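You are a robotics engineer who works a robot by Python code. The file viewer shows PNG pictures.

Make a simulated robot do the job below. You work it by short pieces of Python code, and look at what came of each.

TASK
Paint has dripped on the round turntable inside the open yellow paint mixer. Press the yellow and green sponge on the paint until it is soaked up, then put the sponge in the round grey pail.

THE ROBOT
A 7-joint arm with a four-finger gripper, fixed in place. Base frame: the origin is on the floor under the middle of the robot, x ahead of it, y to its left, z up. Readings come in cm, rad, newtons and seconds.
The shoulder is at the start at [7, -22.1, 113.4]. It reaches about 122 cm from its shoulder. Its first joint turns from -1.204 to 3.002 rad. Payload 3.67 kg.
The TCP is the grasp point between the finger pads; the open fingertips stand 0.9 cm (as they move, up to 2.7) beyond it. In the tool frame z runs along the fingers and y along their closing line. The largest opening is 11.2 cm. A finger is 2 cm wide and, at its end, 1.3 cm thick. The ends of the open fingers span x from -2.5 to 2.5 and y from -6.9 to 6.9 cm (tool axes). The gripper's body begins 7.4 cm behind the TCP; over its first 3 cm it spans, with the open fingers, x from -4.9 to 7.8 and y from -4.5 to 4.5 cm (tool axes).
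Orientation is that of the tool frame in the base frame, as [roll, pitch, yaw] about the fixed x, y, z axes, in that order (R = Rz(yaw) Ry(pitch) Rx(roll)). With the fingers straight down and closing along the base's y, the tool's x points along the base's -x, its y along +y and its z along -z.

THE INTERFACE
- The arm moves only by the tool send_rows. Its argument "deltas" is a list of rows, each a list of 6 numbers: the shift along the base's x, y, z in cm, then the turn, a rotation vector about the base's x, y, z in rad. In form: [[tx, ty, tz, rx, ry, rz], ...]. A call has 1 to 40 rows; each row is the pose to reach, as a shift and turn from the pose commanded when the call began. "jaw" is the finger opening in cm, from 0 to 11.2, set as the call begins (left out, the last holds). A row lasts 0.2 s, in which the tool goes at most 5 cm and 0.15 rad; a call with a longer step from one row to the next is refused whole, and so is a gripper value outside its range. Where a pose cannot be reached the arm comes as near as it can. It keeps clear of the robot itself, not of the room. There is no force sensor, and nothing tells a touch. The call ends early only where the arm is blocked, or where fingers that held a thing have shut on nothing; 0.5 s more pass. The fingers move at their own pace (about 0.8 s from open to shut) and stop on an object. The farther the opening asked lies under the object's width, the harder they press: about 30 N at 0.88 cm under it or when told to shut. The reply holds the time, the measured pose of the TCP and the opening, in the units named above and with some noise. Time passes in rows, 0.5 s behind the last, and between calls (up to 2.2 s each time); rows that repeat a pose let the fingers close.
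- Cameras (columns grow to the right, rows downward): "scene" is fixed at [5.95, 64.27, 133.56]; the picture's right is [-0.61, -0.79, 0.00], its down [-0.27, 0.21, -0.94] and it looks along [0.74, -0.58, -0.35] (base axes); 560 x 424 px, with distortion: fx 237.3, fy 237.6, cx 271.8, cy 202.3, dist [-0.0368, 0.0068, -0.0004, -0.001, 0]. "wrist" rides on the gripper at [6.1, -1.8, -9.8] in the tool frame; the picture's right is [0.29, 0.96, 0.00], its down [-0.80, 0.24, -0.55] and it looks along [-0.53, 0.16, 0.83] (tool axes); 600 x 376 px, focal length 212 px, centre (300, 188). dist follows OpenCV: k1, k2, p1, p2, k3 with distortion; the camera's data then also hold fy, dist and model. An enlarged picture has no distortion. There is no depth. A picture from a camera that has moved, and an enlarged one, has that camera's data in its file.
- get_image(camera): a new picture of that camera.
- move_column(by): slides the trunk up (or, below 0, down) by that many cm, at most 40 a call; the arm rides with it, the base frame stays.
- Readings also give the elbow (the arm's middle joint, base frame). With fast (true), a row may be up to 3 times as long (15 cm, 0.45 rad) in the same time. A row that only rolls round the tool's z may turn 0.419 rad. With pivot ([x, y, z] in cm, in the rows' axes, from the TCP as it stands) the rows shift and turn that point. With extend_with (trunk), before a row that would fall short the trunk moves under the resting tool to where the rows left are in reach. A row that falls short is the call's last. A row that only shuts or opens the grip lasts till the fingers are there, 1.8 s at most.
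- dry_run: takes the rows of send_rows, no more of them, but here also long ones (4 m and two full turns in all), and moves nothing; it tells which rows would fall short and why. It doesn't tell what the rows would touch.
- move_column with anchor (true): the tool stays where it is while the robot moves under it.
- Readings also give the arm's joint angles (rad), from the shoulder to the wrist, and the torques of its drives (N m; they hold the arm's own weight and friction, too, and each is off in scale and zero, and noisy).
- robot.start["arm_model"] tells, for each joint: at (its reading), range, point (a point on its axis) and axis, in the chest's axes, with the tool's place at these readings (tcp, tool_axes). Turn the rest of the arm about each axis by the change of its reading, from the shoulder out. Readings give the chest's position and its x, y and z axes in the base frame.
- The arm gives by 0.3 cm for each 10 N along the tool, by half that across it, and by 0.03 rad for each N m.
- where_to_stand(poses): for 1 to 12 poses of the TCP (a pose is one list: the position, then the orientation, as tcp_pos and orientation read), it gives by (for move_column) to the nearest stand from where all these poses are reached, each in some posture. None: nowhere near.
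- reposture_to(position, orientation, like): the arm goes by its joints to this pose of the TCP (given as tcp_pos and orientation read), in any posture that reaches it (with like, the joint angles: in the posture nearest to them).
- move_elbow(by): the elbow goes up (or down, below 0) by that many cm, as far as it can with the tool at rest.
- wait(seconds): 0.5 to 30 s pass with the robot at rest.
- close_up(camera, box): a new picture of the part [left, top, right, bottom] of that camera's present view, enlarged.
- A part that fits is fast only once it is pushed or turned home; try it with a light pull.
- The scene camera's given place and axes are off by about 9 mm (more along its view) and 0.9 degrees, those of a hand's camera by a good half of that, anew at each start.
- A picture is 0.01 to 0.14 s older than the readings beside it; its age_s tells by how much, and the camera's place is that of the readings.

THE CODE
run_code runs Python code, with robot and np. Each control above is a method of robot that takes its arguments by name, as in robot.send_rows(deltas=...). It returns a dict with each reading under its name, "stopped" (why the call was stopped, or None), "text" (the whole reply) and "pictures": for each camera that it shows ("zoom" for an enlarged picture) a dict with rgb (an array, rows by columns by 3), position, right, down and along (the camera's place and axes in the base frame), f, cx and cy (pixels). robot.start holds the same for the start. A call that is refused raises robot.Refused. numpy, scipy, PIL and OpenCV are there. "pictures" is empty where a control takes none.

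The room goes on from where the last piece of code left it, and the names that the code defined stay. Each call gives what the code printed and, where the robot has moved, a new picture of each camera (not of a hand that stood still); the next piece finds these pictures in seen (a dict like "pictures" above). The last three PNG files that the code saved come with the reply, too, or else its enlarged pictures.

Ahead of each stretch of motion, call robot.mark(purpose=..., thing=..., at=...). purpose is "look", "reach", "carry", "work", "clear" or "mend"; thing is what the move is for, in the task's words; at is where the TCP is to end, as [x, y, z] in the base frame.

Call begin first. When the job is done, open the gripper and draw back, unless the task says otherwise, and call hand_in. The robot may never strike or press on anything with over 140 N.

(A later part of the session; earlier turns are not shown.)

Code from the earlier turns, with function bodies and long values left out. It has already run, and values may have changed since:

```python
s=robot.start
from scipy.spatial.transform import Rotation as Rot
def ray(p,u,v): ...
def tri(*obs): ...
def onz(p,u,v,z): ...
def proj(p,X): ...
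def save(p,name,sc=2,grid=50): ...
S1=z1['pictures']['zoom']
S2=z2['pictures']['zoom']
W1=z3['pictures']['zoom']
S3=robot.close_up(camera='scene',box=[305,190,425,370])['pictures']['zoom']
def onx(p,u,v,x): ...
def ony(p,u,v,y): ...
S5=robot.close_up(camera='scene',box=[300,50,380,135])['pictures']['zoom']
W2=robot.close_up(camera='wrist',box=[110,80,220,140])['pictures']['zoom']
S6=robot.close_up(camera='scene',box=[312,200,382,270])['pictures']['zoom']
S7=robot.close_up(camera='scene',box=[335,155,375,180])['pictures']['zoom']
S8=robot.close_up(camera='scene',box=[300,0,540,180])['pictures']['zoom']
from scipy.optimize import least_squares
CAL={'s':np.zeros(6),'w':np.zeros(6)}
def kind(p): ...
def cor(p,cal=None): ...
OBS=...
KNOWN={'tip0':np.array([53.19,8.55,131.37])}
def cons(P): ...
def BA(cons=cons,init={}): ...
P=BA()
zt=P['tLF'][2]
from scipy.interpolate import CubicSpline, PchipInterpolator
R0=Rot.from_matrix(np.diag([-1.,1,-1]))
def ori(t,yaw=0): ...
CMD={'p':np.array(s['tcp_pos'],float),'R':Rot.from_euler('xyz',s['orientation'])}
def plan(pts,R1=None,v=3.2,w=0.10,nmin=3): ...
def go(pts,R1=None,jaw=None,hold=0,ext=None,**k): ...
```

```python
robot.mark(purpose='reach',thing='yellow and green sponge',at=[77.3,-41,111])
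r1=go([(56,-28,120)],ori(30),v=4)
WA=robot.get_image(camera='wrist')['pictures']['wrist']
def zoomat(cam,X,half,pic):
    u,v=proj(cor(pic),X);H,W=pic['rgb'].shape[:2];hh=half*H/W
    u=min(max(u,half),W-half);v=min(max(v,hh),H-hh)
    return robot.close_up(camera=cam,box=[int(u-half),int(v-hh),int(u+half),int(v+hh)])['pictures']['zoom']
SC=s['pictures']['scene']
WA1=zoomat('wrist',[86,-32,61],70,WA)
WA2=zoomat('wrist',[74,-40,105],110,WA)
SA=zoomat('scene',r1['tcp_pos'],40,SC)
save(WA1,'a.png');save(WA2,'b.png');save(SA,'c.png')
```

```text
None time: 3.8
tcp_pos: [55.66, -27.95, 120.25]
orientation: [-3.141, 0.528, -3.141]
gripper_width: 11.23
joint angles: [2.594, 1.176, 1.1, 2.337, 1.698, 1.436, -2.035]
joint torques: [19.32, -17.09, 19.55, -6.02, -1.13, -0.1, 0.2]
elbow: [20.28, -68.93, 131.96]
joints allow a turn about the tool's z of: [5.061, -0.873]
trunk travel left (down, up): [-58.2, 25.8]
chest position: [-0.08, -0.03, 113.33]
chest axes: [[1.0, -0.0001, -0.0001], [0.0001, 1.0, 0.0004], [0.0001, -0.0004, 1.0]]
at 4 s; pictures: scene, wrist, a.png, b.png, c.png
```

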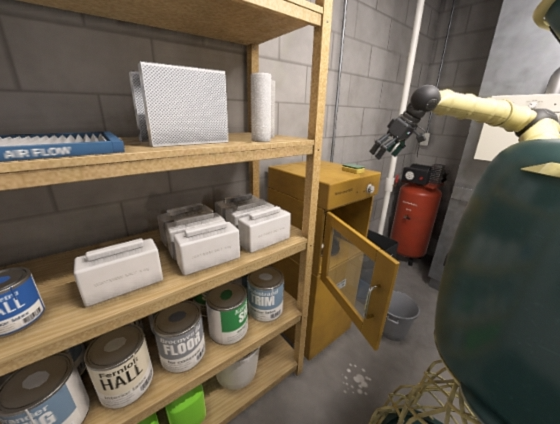

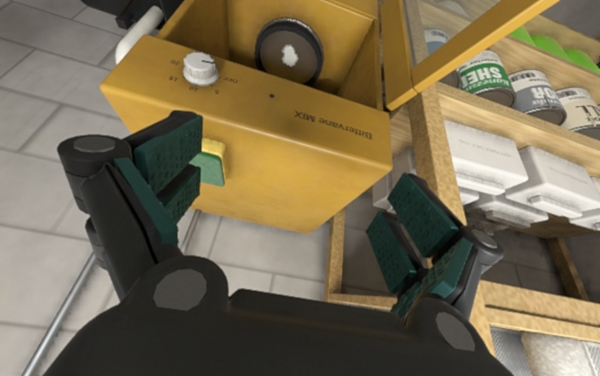

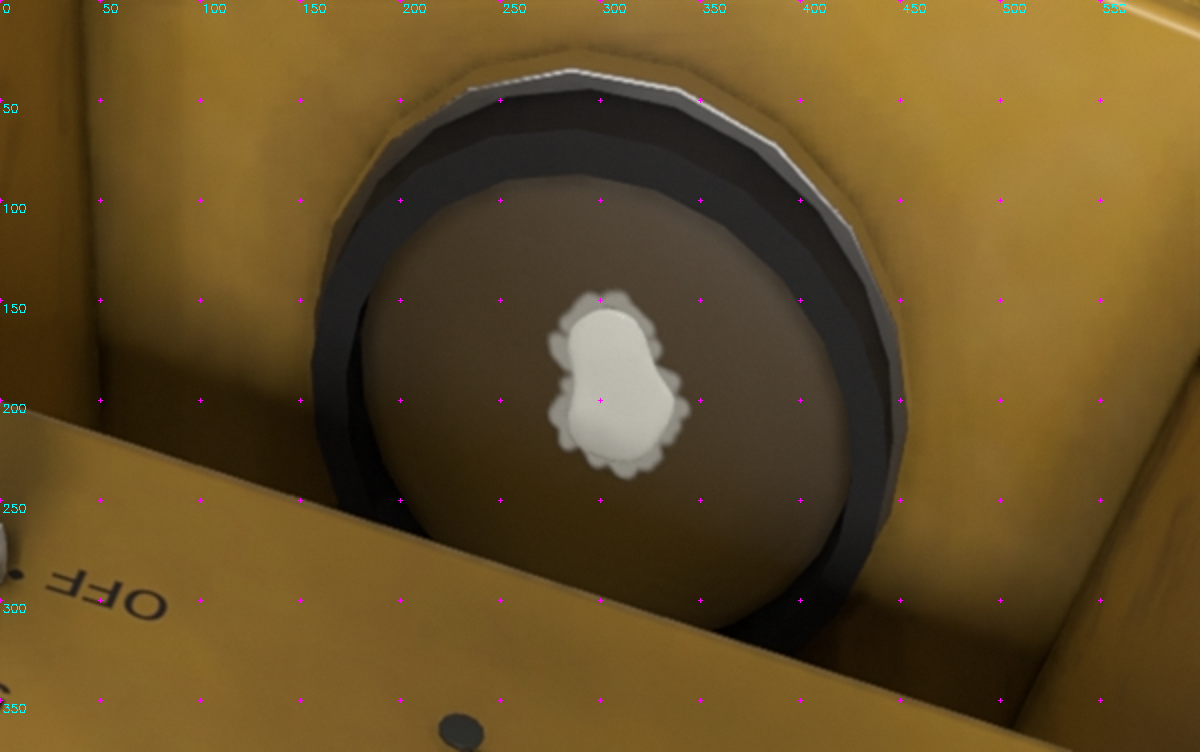

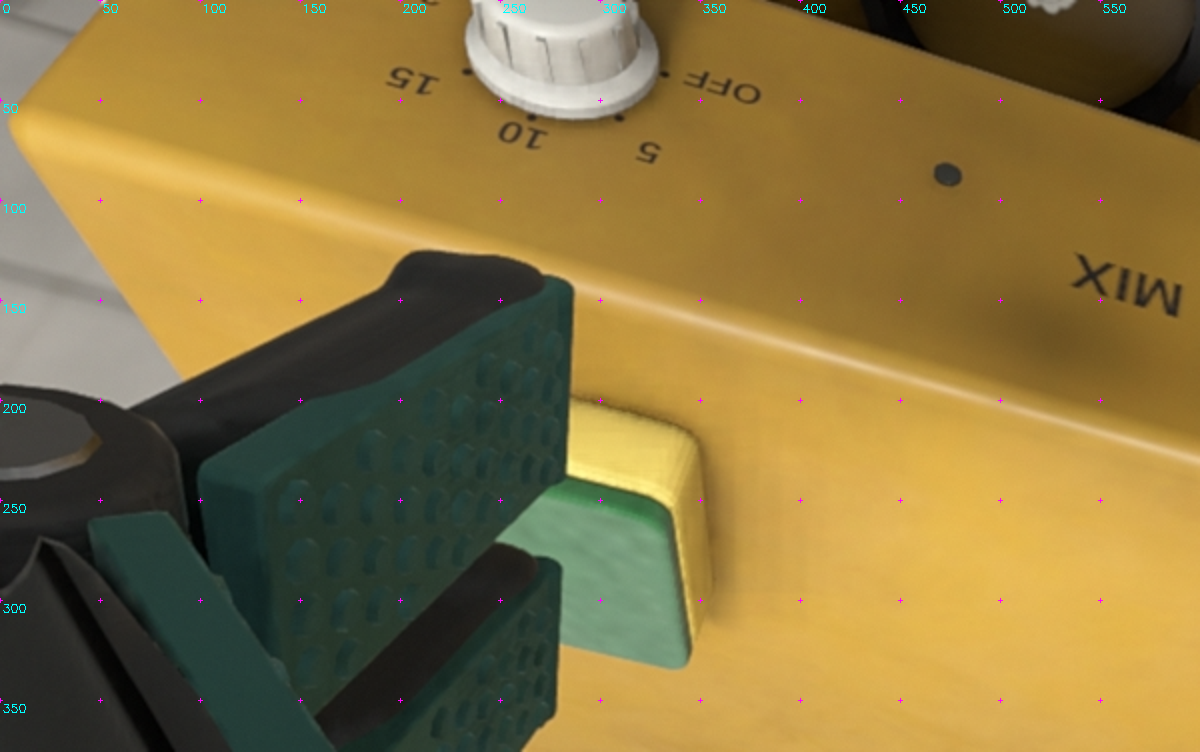

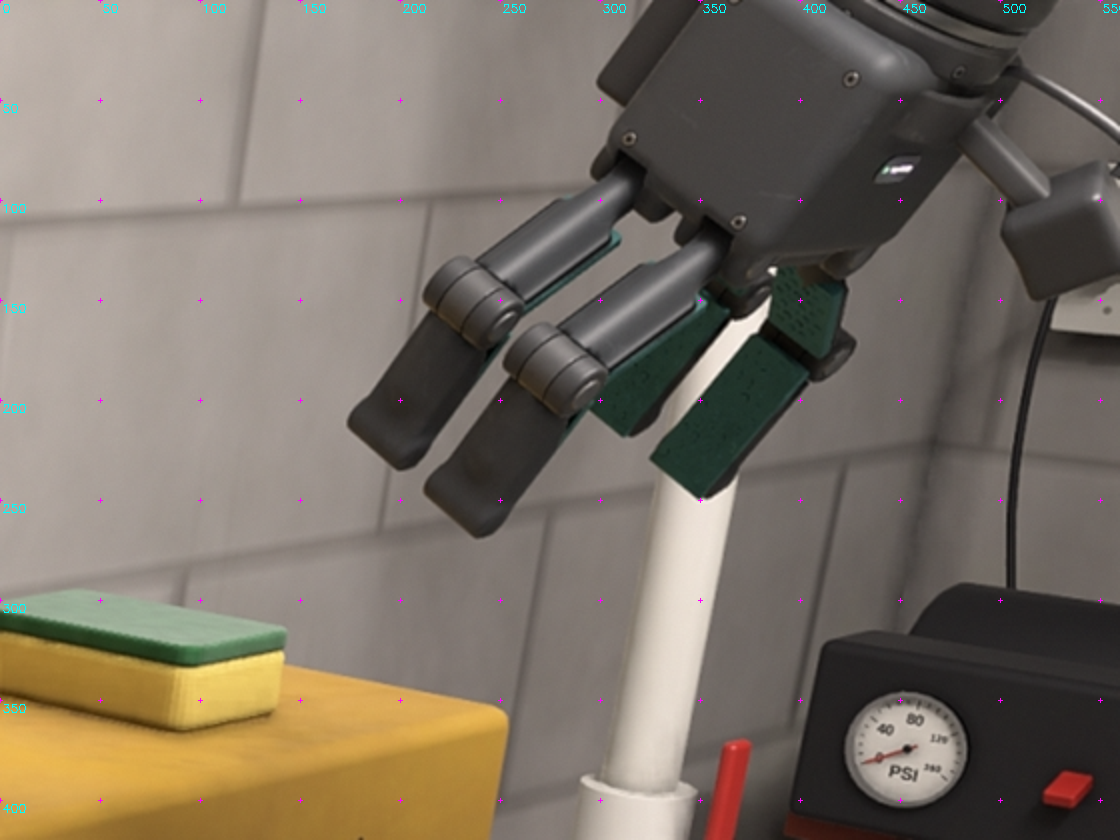

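```python
def T(r,v): return np.array(r['tcp_pos'])+Rot.from_euler('xyz',r['orientation']).apply(v)
OBS['dot']+=[(WA2,473.5,87)]
OBS['tipA']=[(SA,351,249.5),(WA2,287,140)];KNOWN['tipA']=T(r1,[2.5,-5.6,0.9])
OBS['tRF']+=[(WA2,3,60)]
OBS['tLF']+=[(WA,391.5,171)]
OBS['spTNL']=[(S7,315,214),(WA2,334,258)]
OBS['spTFL']=[(S7,99,171),(WA2,346,337)]
OBS['spBNL']=[(S7,305,303),(WA2,350,215)]
OBS['off']=[(S2,354.5,355),(WA2,332,37)]
OBS['ten']=[(S2,380.5,298),(WA2,261,68)]
P=BA()
for z in (60,61,62):
    print(z,[onz(cor(WA1),u,v,z) for u,v in [(303,145),(315,239),(274,205),(345,203),(308,193)]],onz(cor(S6),133,272,z))
def circ(Q):
    Q=np.array(Q)[:,:2];A=np.c_[2*Q,np.ones(len(Q))];c=np.linalg.lstsq(A,(Q**2).sum(1),rcond=None)[0];return c[:2],np.sqrt(c[2]+c[0]**2+c[1]**2)
for z in (60,61,62,63,64):
    print(z,circ([onz(cor(WA1),u,v,z) for u,v in [(287,87),(252,91),(198,126),(174,185),(186,255),(365,113),(412,175),(425,238),(415,275),(370,313)]]),circ([onz(cor(WA1),u,v,z) for u,v in [(286,34),(235,44),(340,44),(388,72),(426,113),(448,162),(454,213),(195,70),(167,110)]]))
```

```text
s [ 0.28 -0.92 -0.92] [-0.43  0.28  1.13] w [0.05 0.17 0.15] [ 0.09 -0.22 -0.44] 7.729191538262201
dot [ 68.11 -31.96  99.77] [[-0.7, 0.9], [-0.7, -0.7], [0.2, 0.6]]
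fLF [ 70.76 -12.31   0.06] [[0.1, 0.2], [0.2, 0.4]]
fRF [ 70.75 -51.72  -0.15] [[0.0, -1.4], [1.4, -0.9]]
cRF [ 70.72 -51.36  59.21] [[1.0, 0.3], [-0.1, 0.8]]
tip0 [ 53.21   8.57 131.4 ] [[0.3, 0.3]]
tLF [ 68.43 -12.1  106.64] [[-0.4, -0.5], [-0.1, -1.4]]
tRF [ 68.37 -51.74 106.59] [[0.6, -0.1], [0.1, 0.3]]
tipA [ 53.96 -33.56 118.19] [[-0.3, -1.1], [0.3, -0.9]]
spTNL [ 72.35 -36.65 110.05] [[1.5, 3.6], [-0.3, 2.6]]
spTFL [ 81.5  -36.52 110.23] [[0.0, 0.1], [-0.0, 0.1]]
spBNL [ 72.4  -36.72 107.01] [[-0.2, -0.4], [0.0, -0.3]]
off [ 68.15 -39.73  99.2 ] [[-1.3, -1.4], [0.0, -1.4]]
ten [ 68.04 -42.   102.96] [[0.1, 0.1], [-0.0, 0.1]]
60 [array([ 83.58, -32.94,  60.  ]), array([ 89.89, -30.68,  60.  ]), array([ 88.4 , -34.14,  60.  ]), array([ 86.48, -29.18,  60.  ]), array([ 86.69, -31.92,  60.  ])] [ 88.56 -35.98  60.  ]
61 [array([ 82.99, -32.9 ,  61.  ]), array([ 89.2 , -30.67,  61.  ]), array([ 87.74, -34.08,  61.  ]), array([ 85.85, -29.19,  61.  ]), array([ 86.05, -31.88,  61.  ])] [ 87.44 -34.61  61.  ]
62 [array([ 82.4 , -32.85,  62.  ]), array([ 88.52, -30.65,  62.  ]), array([ 87.07, -34.01,  62.  ]), array([ 85.21, -29.2 ,  62.  ]), array([ 85.41, -31.85,  62.  ])] [ 86.33 -33.24  62.  ]
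60 (array([ 89.25, -32.15]), np.float64(9.340881790911576)) (array([ 87.89, -31.92]), np.float64(10.990903456989777))
61 (array([ 88.58, -32.11]), np.float64(9.198304267004513)) (array([ 87.23, -31.89]), np.float64(10.823140301917457))
62 (array([ 87.9 , -32.07]), np.float64(9.055726743097585)) (array([ 86.58, -31.85]), np.float64(10.655377146845415))
63 (array([ 87.22, -32.04]), np.float64(8.913149219191117)) (array([ 85.92, -31.82]), np.float64(10.487613991773665))
64 (array([ 86.55, -32.  ]), np.float64(8.770571695283058)) (array([ 85.27, -31.79]), np.float64(10.319850836701951))
at 4 s; pictures: none, as the robot has not moved
```

```python
print(onz(cor(S7),420,196,110.1),onx(cor(S7),420,196,72.3))
robot.mark(purpose='reach',thing='yellow and green sponge',at=[76.4,-39.7,111.2])
r2=go([(72.4,-39.7,116.0)],ori(40),jaw=8.4,v=3.5)
WB=robot.get_image(camera='wrist')['pictures']['wrist']
WB1=zoomat('wrist',[75,-39.7,109],130,WB)
SB=zoomat('scene',[75,-39.7,113],30,SC)
save(WB1,'a.png');save(SB,'b.png')
```

```text
[ 72.38 -42.93 110.1 ] [ 72.3  -42.79 110.13]
None time: 6.4
tcp_pos: [72.4, -39.76, 116.14]
orientation: [3.139, 0.697, -3.14]
gripper_width: 8.39
joint angles: [2.426, 1.243, 1.002, 2.068, 1.41, 1.176, -2.3]
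joint torques: [24.75, -20.4, 24.38, -3.16, -0.92, -0.5, 0.27]
elbow: [21.41, -70.57, 127.13]
joints allow a turn about the tool's z of: [5.236, -0.698]
trunk travel left (down, up): [-58.2, 25.8]
chest position: [-0.07, -0.05, 113.31]
chest axes: [[1.0, 0.0, -0.0002], [0.0, 1.0, 0.0007], [0.0002, -0.0007, 1.0]]
at 6 s; pictures: scene, wrist, a.png, b.png
```

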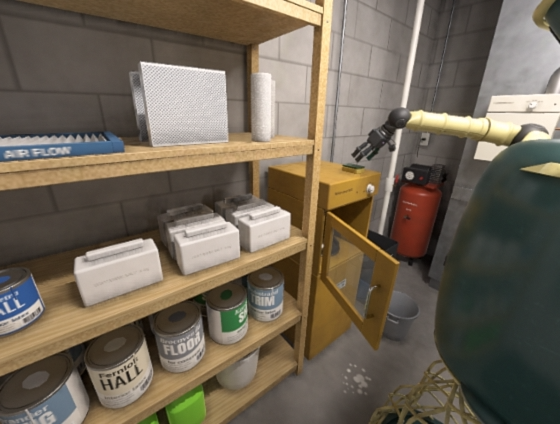

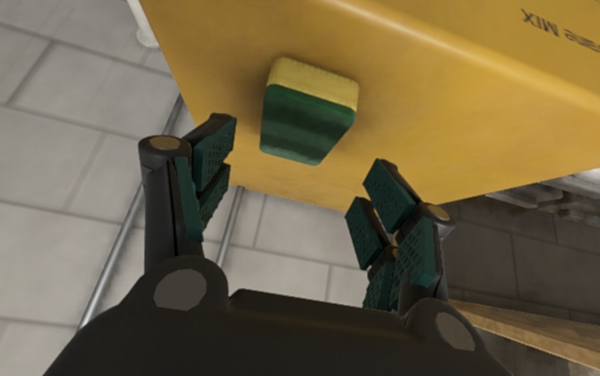

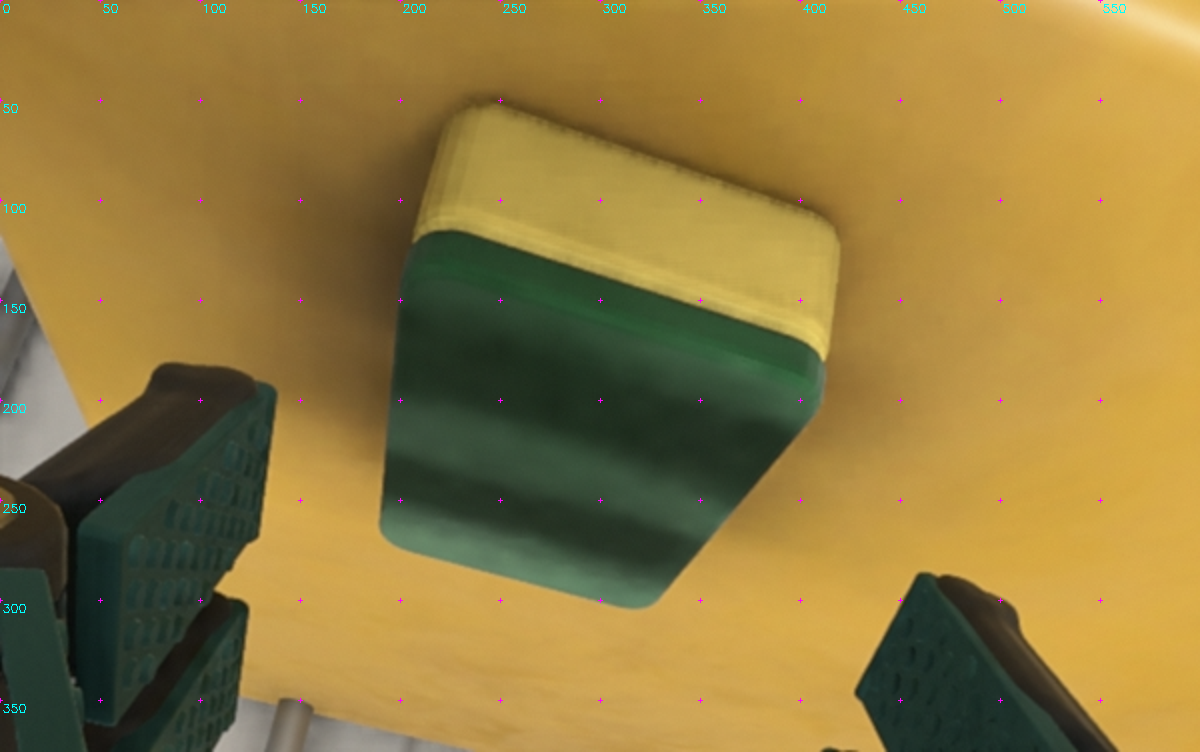

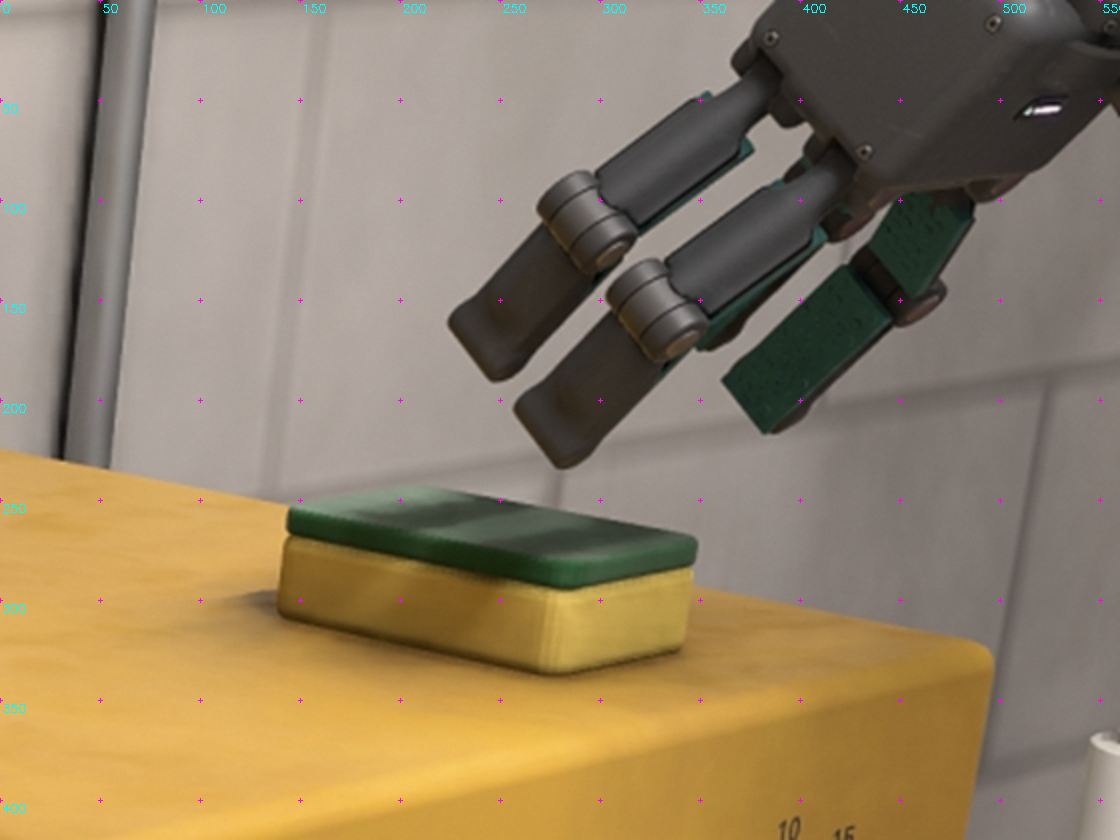

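```python
OBS['spTNL']+=[(WB1,413,200)]
OBS['spTFL']+=[(WB1,323,306)]
OBS['spBNL']+=[(WB1,423,111)]
OBS['spBNR']=[(S7,406,281),(WB1,229,44)]
OBS['spTNR']=[(S7,421,196),(WB1,201,129)]
OBS['spTFR']=[(S7,200,153),(WB1,188,271)]
OBS['tipB']=[(SB,383,217.5),(WB1,138.5,193)]
OBS['tipB2']=[(SB,361,190),(WB1,130,268)]
P=BA()
def toT(r,X): return Rot.from_euler('xyz',r['orientation']).inv().apply(np.array(X)-r['tcp_pos'])
print(toT(r2,P['tipB']),toT(r2,P['tipB2']))
print([onz(cor(WB1),u,v,110.0) for u,v in [(200,150),(190,255),(405,210),(332,296),(205,275),(305,301)]])
```

```text
s [ 0.13 -0.86 -1.01] [-0.44  0.09  1.26] w [0.14 0.1  0.24] [ 0.08 -0.2  -0.41] 9.811021790089393
dot [ 68.04 -31.99  99.78] [[-0.4, 0.4], [-0.5, -0.2], [0.3, 0.1]]
fLF [ 70.46 -12.42   0.04] [[-0.0, 0.1], [0.3, 0.2]]
fRF [ 70.42 -51.81  -0.15] [[-0.0, -1.4], [1.5, -0.9]]
cRF [ 70.5  -51.43  59.22] [[1.2, 0.3], [-0.0, 0.8]]
tip0 [ 53.22   8.57 131.4 ] [[0.3, 0.3]]
tLF [ 68.42 -12.18 106.61] [[-0.5, -0.6], [-0.1, -1.7]]
tRF [ 68.34 -51.77 106.55] [[0.6, -0.1], [0.1, 0.3]]
tipA [ 53.96 -33.56 118.19] [[-0.3, -1.1], [0.3, -0.9]]
spTNL [ 72.42 -36.72 110.05] [[-0.3, 1.4], [-1.0, 3.9], [0.6, -2.1]]
spTFL [ 81.54 -36.65 110.1 ] [[-0.3, 0.8], [-0.7, -0.9], [0.4, 1.1]]
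spBNL [ 72.34 -36.78 106.93] [[0.5, 0.5], [-0.1, -1.6], [0.1, 1.6]]
off [ 68.09 -39.75  99.19] [[-1.5, -1.6], [0.0, -1.6]]
ten [ 68.   -42.02 102.94] [[-0.1, -0.1], [0.0, -0.1]]
spBNR [ 72.4  -43.05 106.86] [[1.4, 1.6], [-0.0, 0.9]]
spTNR [ 72.43 -43.16 110.  ] [[0.2, 0.3], [-0.0, 0.2]]
spTFR [ 81.8  -43.13 110.02] [[0.5, 1.5], [-0.1, 0.9]]
tipB [ 71.64 -44.05 112.94] [[-0.3, -0.6], [0.1, -0.5]]
tipB2 [ 73.15 -44.01 114.23] [[-0.2, -0.7], [0.1, -0.6]]
[ 2.65 -4.29  1.95] [ 0.65 -4.25  1.93]
[array([ 73.29, -43.13, 110.  ]), array([ 80.12, -43.11, 110.  ]), array([ 73.14, -36.65, 110.  ]), array([ 80.35, -36.64, 110.  ]), array([ 81.7 , -42.35, 110.  ]), array([ 81.62, -37.56, 110.  ])]
at 6 s; pictures: none, as the robot has not moved
```

```python
robot.mark(purpose='reach',thing='yellow and green sponge',at=[76.6,-39.85,110.95])
r3=go([(76.6,-39.85,110.95)],v=2)
r4=robot.send_rows(deltas=[[0]*6],jaw=5.6);print(r4['text'])
SC1=zoomat('scene',[75,-39.7,111],25,SC)
save(SC1,'a.png')
```

```text
None time: 7.8
tcp_pos: [76.72, -39.63, 111.18]
orientation: [3.137, 0.697, -3.139]
gripper_width: 8.39
joint angles: [2.34, 1.189, 0.96, 2.009, 1.349, 1.068, -2.274]
joint torques: [27.4, -16.27, 25.18, -1.8, -1.18, -0.59, 0.3]
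elbow: [24.21, -69.63, 127.27]
joints allow a turn about the tool's z of: [5.236, -0.698]
trunk travel left (down, up): [-58.2, 25.8]
chest position: [-0.06, -0.04, 113.31]
chest axes: [[1.0, -0.0001, -0.0003], [0.0001, 1.0, 0.0006], [0.0003, -0.0006, 1.0]]
time: 8.6
tcp_pos: [76.62, -39.77, 111.22]
orientation: [3.137, 0.699, -3.14]
gripper_width: 5.72
joint angles: [2.342, 1.19, 0.96, 2.007, 1.351, 1.068, -2.278]
joint torques: [26.49, -17.69, 24.21, -3.67, -0.74, -0.12, 0.23]
elbow: [24.13, -69.28, 127.27]
joints allow a turn about the tool's z of: [5.236, -0.698]
trunk travel left (down, up): [-58.2, 25.8]
chest position: [-0.07, -0.06, 113.31]
chest axes: [[1.0, 0.0, -0.0001], [0.0, 1.0, 0.0007], [0.0001, -0.0007, 1.0]]
at 9 s; pictures: scene, wrist, a.png
```

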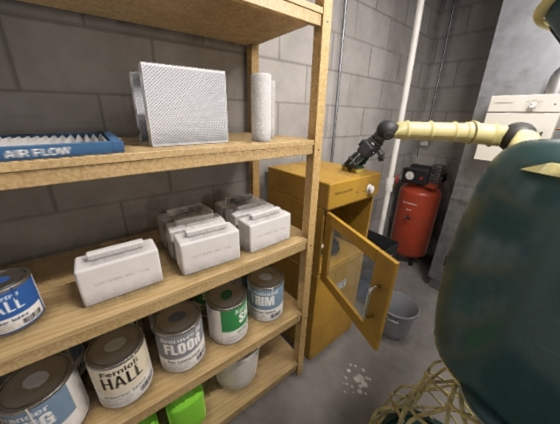

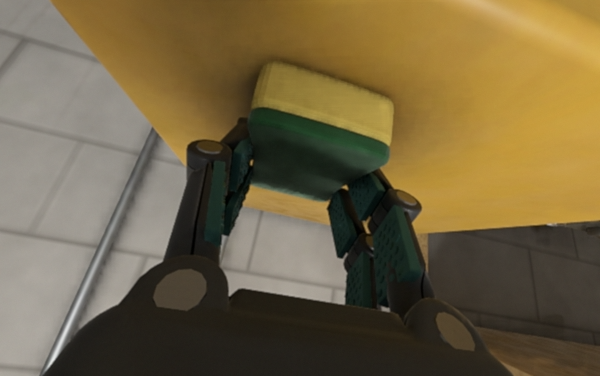

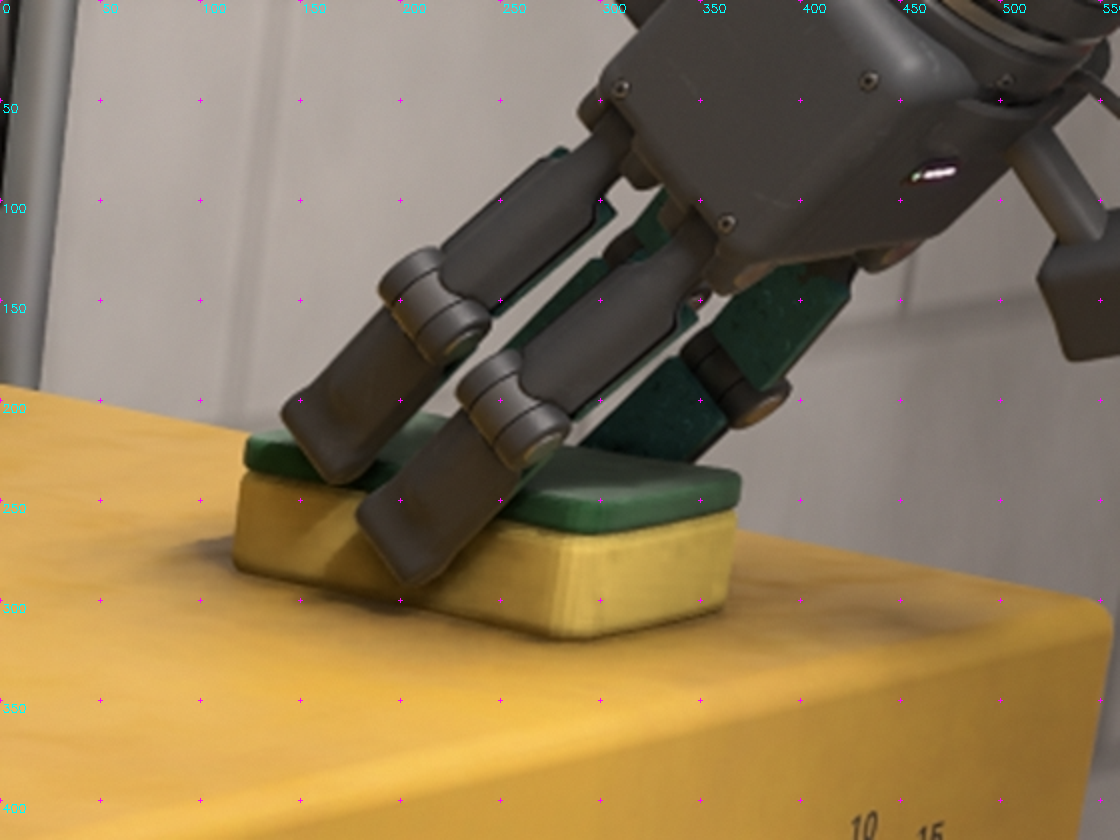

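```python
robot.mark(purpose='carry',thing='yellow and green sponge',at=[59.5,-32,70])
r5=go([(75.3,-39.4,113.4),(70,-37,114),(59.5,-32,114)],jaw=5.2,v=2.8)
SD=zoomat('scene',r5['tcp_pos'],30,SC)
save(SD,'a.png')
```

```text
None time: 10.9
tcp_pos: [59.23, -32.03, 113.97]
orientation: [3.137, 0.7, 3.141]
gripper_width: 5.26
joint angles: [2.51, 1.311, 1.019, 2.403, 1.374, 1.309, -2.04]
joint torques: [18.51, -19.89, 20.66, -3.02, -1.04, -0.26, 0.2]
elbow: [17.87, -71.37, 125.59]
joints allow a turn about the tool's z of: [5.061, -0.873]
trunk travel left (down, up): [-58.2, 25.8]
chest position: [-0.07, -0.05, 113.3]
chest axes: [[1.0, 0.0, -0.0001], [0.0, 1.0, 0.0007], [0.0001, -0.0007, 1.0]]
at 11 s; pictures: scene, wrist, a.png
```

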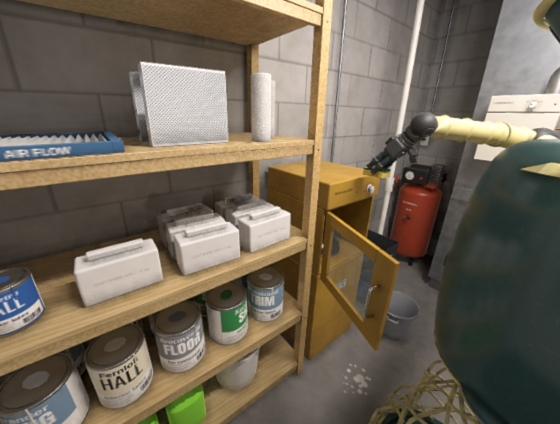

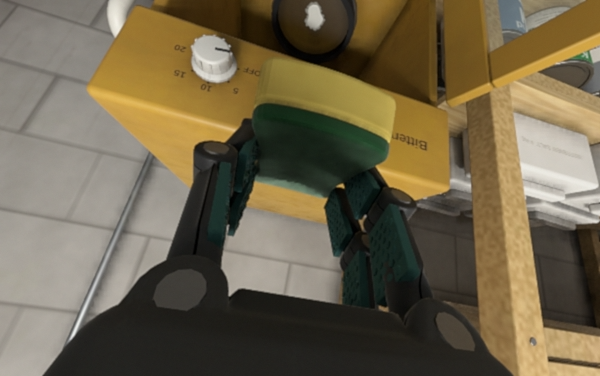

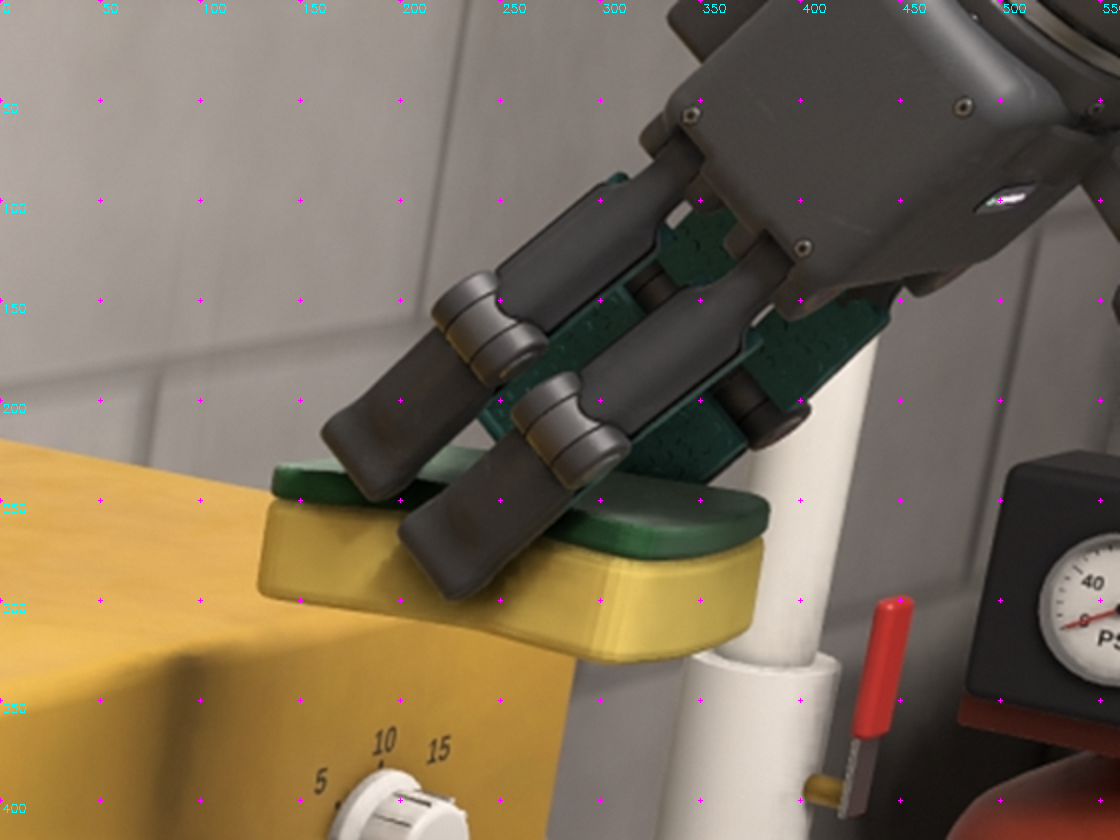

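```python
WC=seen['wrist']
WC1=zoomat('wrist',[86,-32,61],70,WC)
robot.mark(purpose='carry',thing='yellow and green sponge',at=[59.5,-32,87])
r6=robot.move_column(by=-27);print(r6['stopped'],r6['text']);CMD['p'][2]-=27
WD=robot.get_image(camera='wrist')['pictures']['wrist']
save(WC1,'a.png');save(WD,'b.png')
```

```text
None time: 15.2
tcp_pos: [59.36, -31.89, 87.16]
orientation: [3.139, 0.697, 3.14]
gripper_width: 5.26
joint angles: [2.501, 1.311, 1.028, 2.403, 1.375, 1.311, -2.042]
joint torques: [18.69, -19.09, 19.89, -3.39, -1.15, -0.33, 0.25]
elbow: [18.6, -71.47, 98.56]
trunk travel left (down, up): [-31.2, 52.8]
chest position: [-0.09, 0.02, 86.38]
chest axes: [[1.0, 0.0, -0.0002], [0.0, 1.0, 0.0008], [0.0002, -0.0008, 1.0]]
at 15 s; pictures: scene, wrist, a.png, b.png
```

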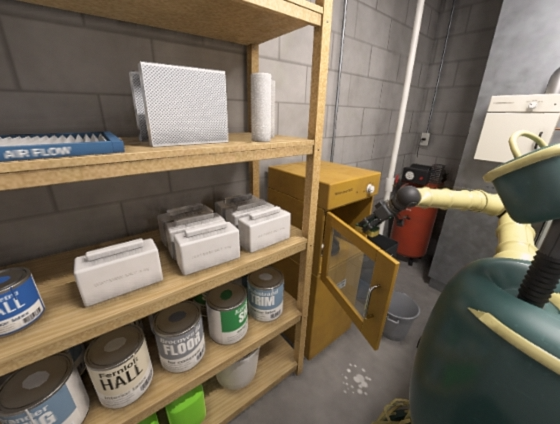

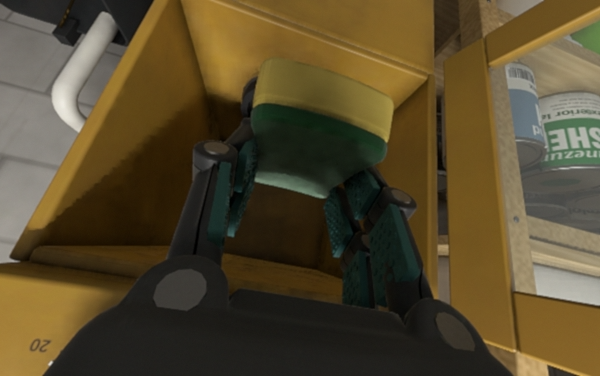

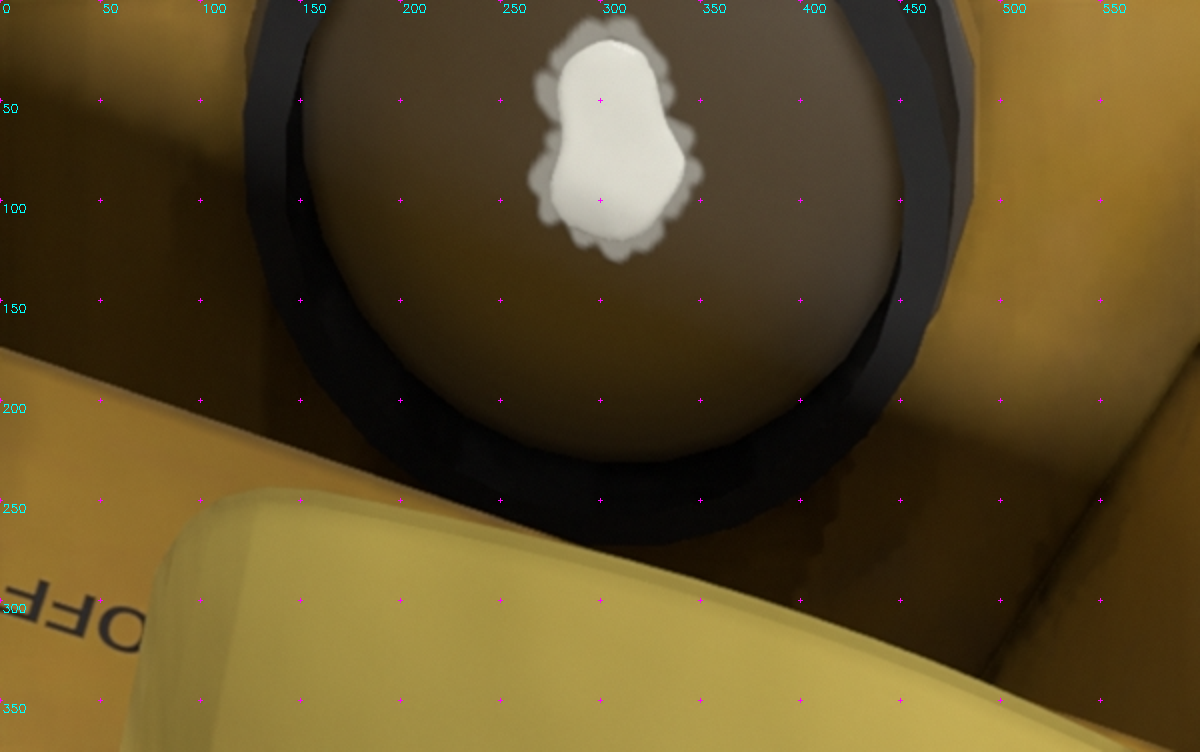

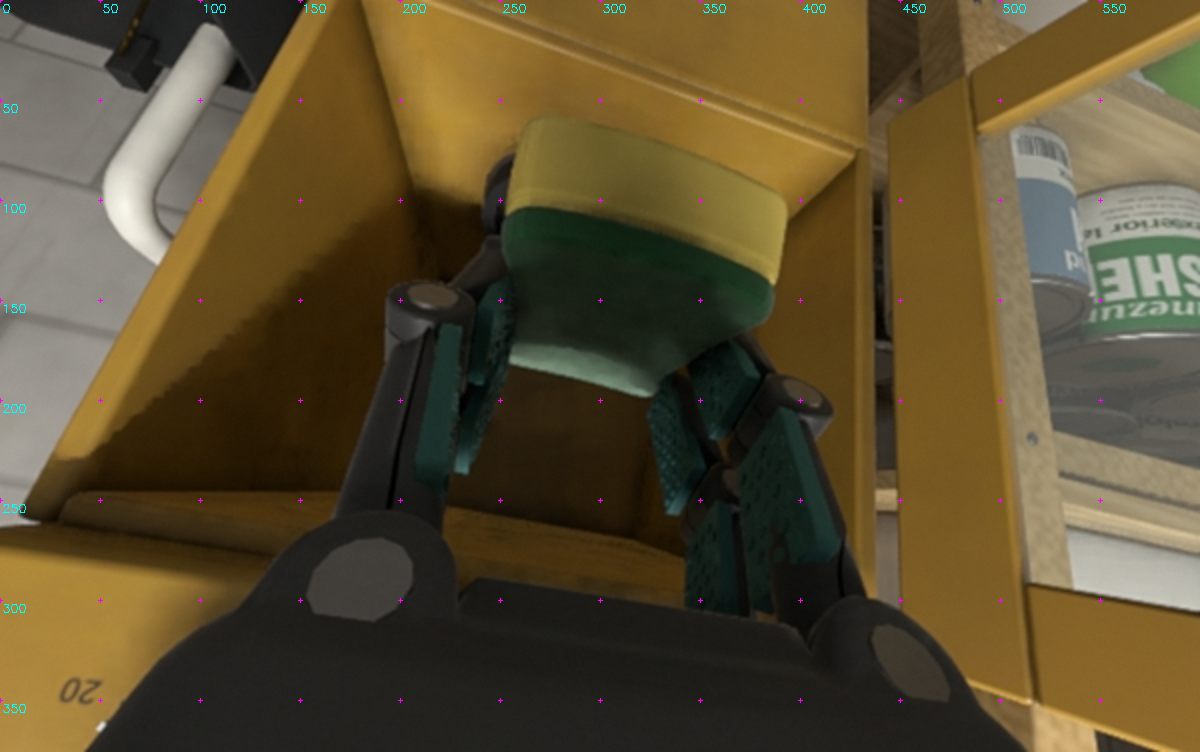

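```python
OBS['cRFi']=[(WD,181,0)]
del OBS['cRFi']
q=cor(WD)
print('ceil',onx(q,37,246,70.5),onx(q,30,262,70.5),onx(q,0,264,68.2),'floor',onx(q,428,77,70.5),onx(q,200,6,70.5))
print('back top L',ony(q,318,270,-13.7),[onx(q,318,270,x) for x in (104,108)])
print('side ceil',ony(q,160,246,-50.2),ony(q,80,246,-50.2),'side floor',ony(q,205,90,-50.2),ony(q,190,35,-50.2))
# concentric model
data=[('ri','zr',WA1,[(287,87),(252,91),(198,126),(174,185),(186,255),(365,113),(412,175),(425,238)]),
 ('ro','zr',WA1,[(287,65),(241,72),(337,75),(156,187),(158,215)]),
 ('ro','zs',WA1,[(295,45),(340,53),(250,50),(385,82),(445,215)]),
 ('ri','zs',WC1,[(152,70),(165,130),(200,185),(250,218),(310,231),(370,221),(420,185),(445,140)]),
 ('ri','zs',WA1,[(181,175),(190,225),(212,265),(365,312),(405,285)]),
 ('ro','zr',WC1,[(122,70),(125,110),(155,185),(320,273),(370,262),(435,215)]),
 ('ro','zr',S6,[(232,255),(218,237),(197,223),(230,280),(210,297)]),
 ('rs','zs',S6,[(125,328),(182,326),(205,320),(222,308)]),
 ('rs','zb',S6,[(125,339),(182,337),(205,331),(222,319)]),
 ('rs','zb',WA1,[(286,34),(235,44),(340,44),(388,72),(426,113)]),
 ('ri','zr',S6,[(132,284),(219,262)])]
nm=['cx','cy','ri','ro','rs','zb','zs','zr']
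def f(x):
    d=dict(zip(nm,x));r=[]
    for a,b,p,pts in data:
        for u,v in pts:
            X=onz(cor(p),u,v,d[b]);r.append(np.hypot(X[0]-d['cx'],X[1]-d['cy'])-d[a])
    return r
sol=least_squares(f,[87,-32,9,10.5,11,60,61,63]);print(dict(zip(nm,sol.x.round(2))),np.array(sol.fun))
zs=sol.x[6]
print([onz(cor(WA1),u,v,zs) for u,v in [(303,145),(315,239),(274,205),(345,203),(274,172)]])
print([onz(cor(WC1),u,v,zs) for u,v in [(303,9),(309,131),(264,90),(352,86),(267,43)]])
print(onz(cor(S6),133,261,zs),onz(cor(S6),133,283,zs))
SE=zoomat('scene',[40,-40,100],50,SC);save(SE,'a.png')
wr=T(r6,[0,0,-22.15]);print(wr,proj(cor(SE),wr),SE['f']/((wr-SE['position'])@SE['along']))
```

```text
ceil [ 70.5  -50.65  93.45] [ 70.5  -50.54  94.7 ] [ 68.2  -50.48  94.68] floor [ 70.5  -12.8   59.95] [ 70.5  -47.21  62.31]
back top L [108.75 -13.7   93.12] [array([104.  , -15.27,  92.91]), array([108.  , -13.95,  93.09])]
side ceil [ 95.04 -50.2   93.31] [ 74.53 -50.2   93.36] side floor [ 88.47 -50.2   61.53] [ 76.35 -50.2   61.41]
{'cx': np.float64(85.88), 'cy': np.float64(-31.83), 'ri': np.float64(8.74), 'ro': np.float64(9.87), 'rs': np.float64(10.08), 'zb': np.float64(61.45), 'zs': np.float64(62.7), 'zr': np.float64(65.36)} [ 0.1   0.09  0.03  0.01  0.06  0.2  -0.04 -0.05  0.16  0.08  0.22  0.08
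  0.09 -0.03  0.06  0.   -0.07 -0.06 -0.09  0.02  0.15  0.01 -0.03  0.17
  0.26  0.14  0.1   0.15  0.23  0.16  0.23 -0.08 -0.13 -0.26 -0.25 -0.15
  0.04 -0.03 -0.33 -0.53  0.39  0.8   0.22  0.12  0.21  0.04  0.07  0.06
  0.2   0.1  -0.22 -0.06 -0.3  -0.3  -0.14 -1.77 -0.16]
[array([ 81.89, -32.85,  62.7 ]), array([ 87.94, -30.7 ,  62.7 ]), array([ 86.5 , -34.01,  62.7 ]), array([ 84.68, -29.25,  62.7 ]), array([ 84.26, -34.41,  62.7 ])]
[array([ 81.77, -32.83,  62.7 ]), array([ 87.77, -30.67,  62.7 ]), array([ 86.45, -33.82,  62.7 ]), array([ 84.51, -29.09,  62.7 ]), array([ 84.01, -34.26,  62.7 ])]
[ 86.75 -33.88  62.7 ] [ 83.91 -30.71  62.7 ]
[ 45.14 -31.92 104.14] [168.9  162.08] 13.35905472426368
at 15 s; pictures: a.png
```

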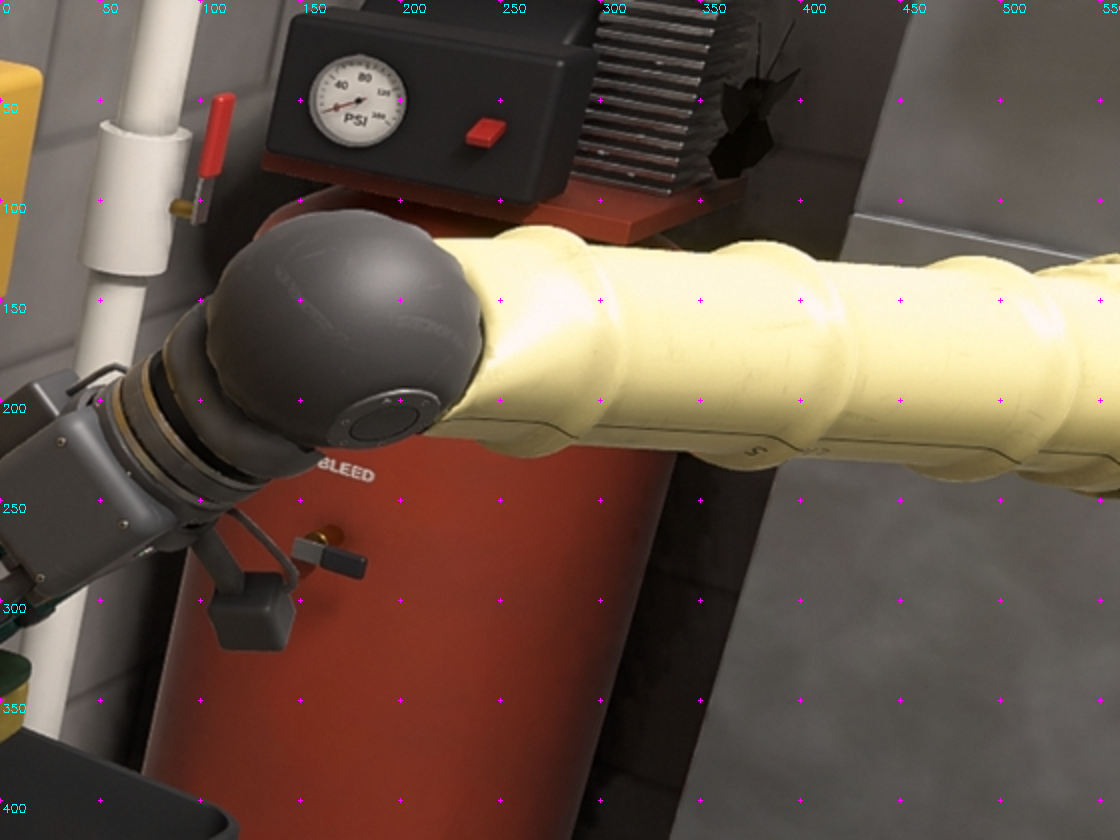

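```python
data[-1]=('ri','zr',S6,[(219,262)])
data[6]=('ro','zr',S6,[(232,255),(218,237),(197,223)])
sol=least_squares(f,sol.x,loss='soft_l1',f_scale=0.1);print(dict(zip(nm,sol.x.round(2))),np.array(sol.fun))
robot.mark(purpose='carry',thing='yellow and green sponge',at=[59.5,-32,71.1])
r7=robot.move_column(by=-16);print(r7['stopped'],r7['text']);CMD['p'][2]-=16
print(robot.dry_run(deltas=plan([(81.5,-31.7,71),(84.6,-31.7,69.2),(84.6,-31.7,66)]))['text'])
WE=robot.get_image(camera='wrist')['pictures']['wrist']
SF=zoomat('scene',[60,-32,78],40,SC)
save(WE,'a.png');save(SF,'b.png')
```

```text
{'cx': np.float64(86.04), 'cy': np.float64(-31.83), 'ri': np.float64(8.85), 'ro': np.float64(9.94), 'rs': np.float64(10.1), 'zb': np.float64(61.33), 'zs': np.float64(62.5), 'zr': np.float64(64.96)} [-0.04 -0.04 -0.05 -0.02  0.09  0.05 -0.17 -0.14  0.05 -0.01  0.1   0.1
  0.12 -0.03  0.06 -0.   -0.07 -0.1  -0.17 -0.07  0.05 -0.09 -0.12  0.09
  0.19  0.08  0.03  0.06  0.13  0.06  0.14 -0.08 -0.11 -0.18 -0.12 -0.05
  0.09  0.16  0.07  0.   -0.    0.    0.15  0.05 -0.03  0.04  0.22  0.16
 -0.14  0.01 -0.21 -0.22 -0.07 -0.11]
None time: 17.8
tcp_pos: [59.31, -32.04, 71.09]
orientation: [3.137, 0.698, -3.141]
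gripper_width: 5.26
joint angles: [2.492, 1.312, 1.037, 2.405, 1.372, 1.312, -2.04]
joint torques: [18.04, -18.62, 20.65, -4.08, -1.32, -0.28, 0.12]
elbow: [18.19, -72.05, 82.34]
trunk travel left (down, up): [-15.2, 68.8]
chest position: [-0.01, -0.07, 70.56]
chest axes: [[1.0, 0.0, -0.0001], [0.0, 1.0, 0.0006], [0.0001, -0.0006, 1.0]]
every row is in reach
at 18 s; pictures: scene, wrist, a.png, b.png
```

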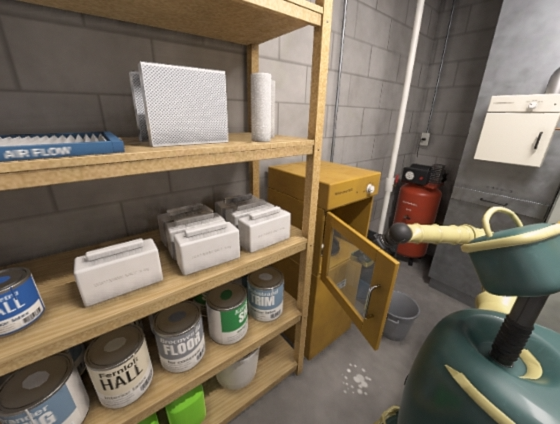

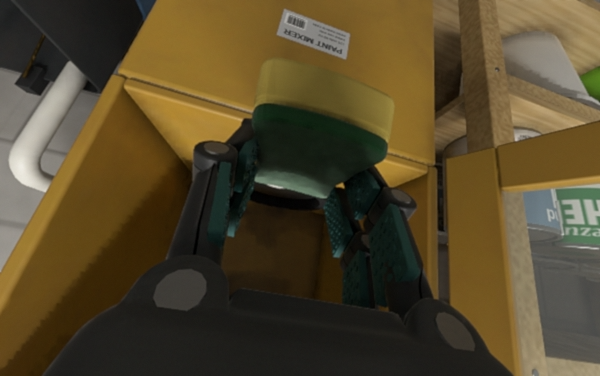

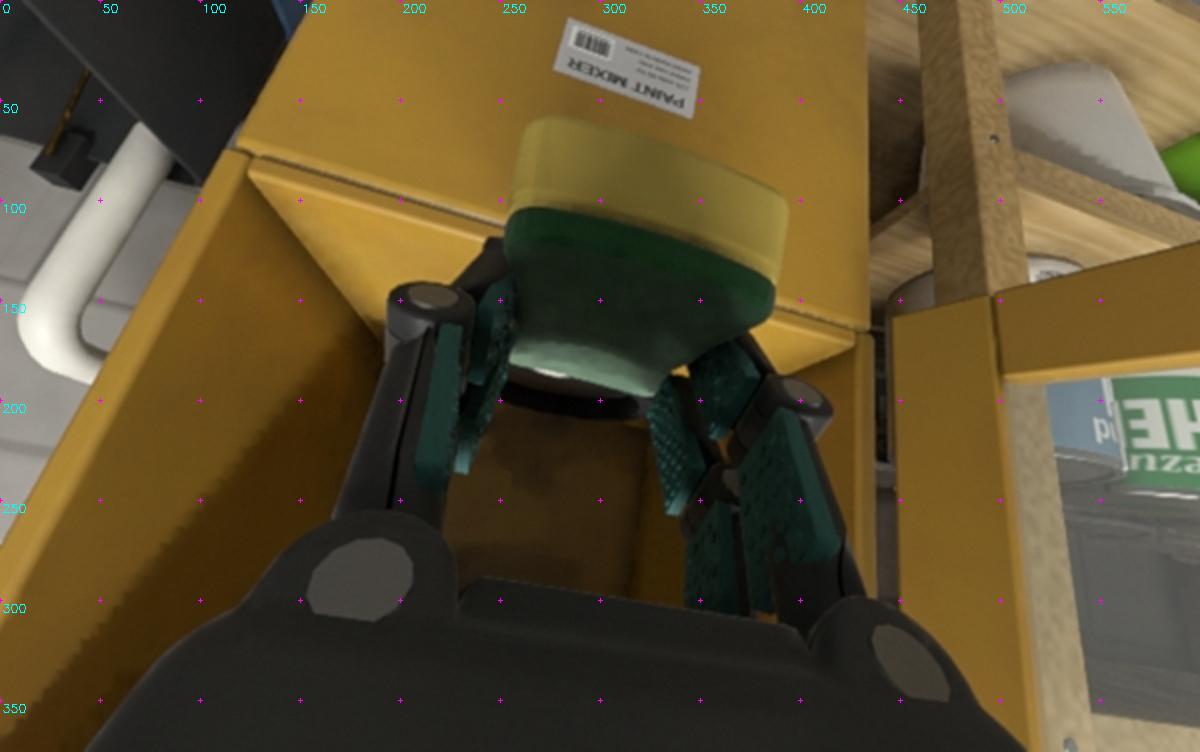

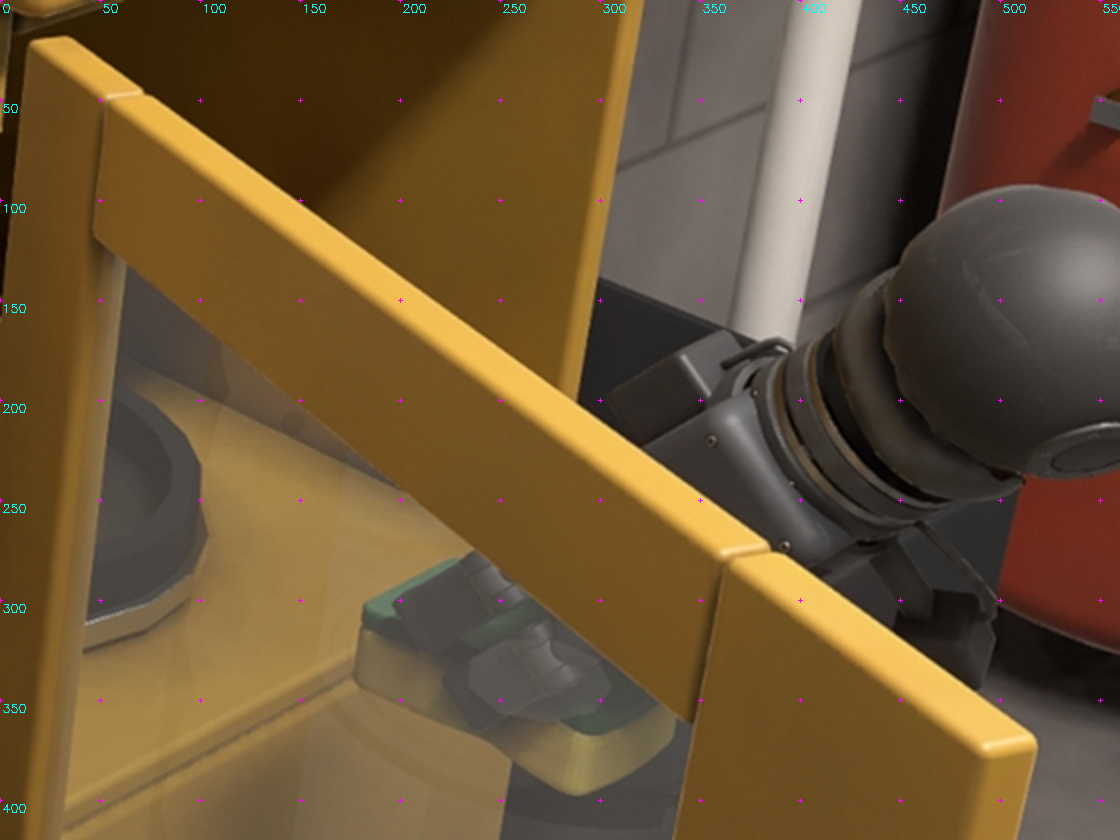

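```python
WE1=robot.close_up(camera='wrist',box=[235,160,335,223])['pictures']['zoom']
b=dict(WE1);b['rgb']=(255*(WE1['rgb']/255.)**0.55).astype(np.uint8);save(b,'a.png')
for X in [(88,-30.7,62.5),(86.6,-33.9,62.5),(94.9,-31.8,62.5),(96,-31.8,65)]: print(X,proj(cor(WE1),X))
```

```text
(88, -30.7, 62.5) [273.18 162.86]
(86.6, -33.9, 62.5) [180.48 127.39]
(94.9, -31.8, 62.5) [219.81 203.48]
(96, -31.8, 65) [202.67 272.12]
at 18 s; pictures: a.png
```

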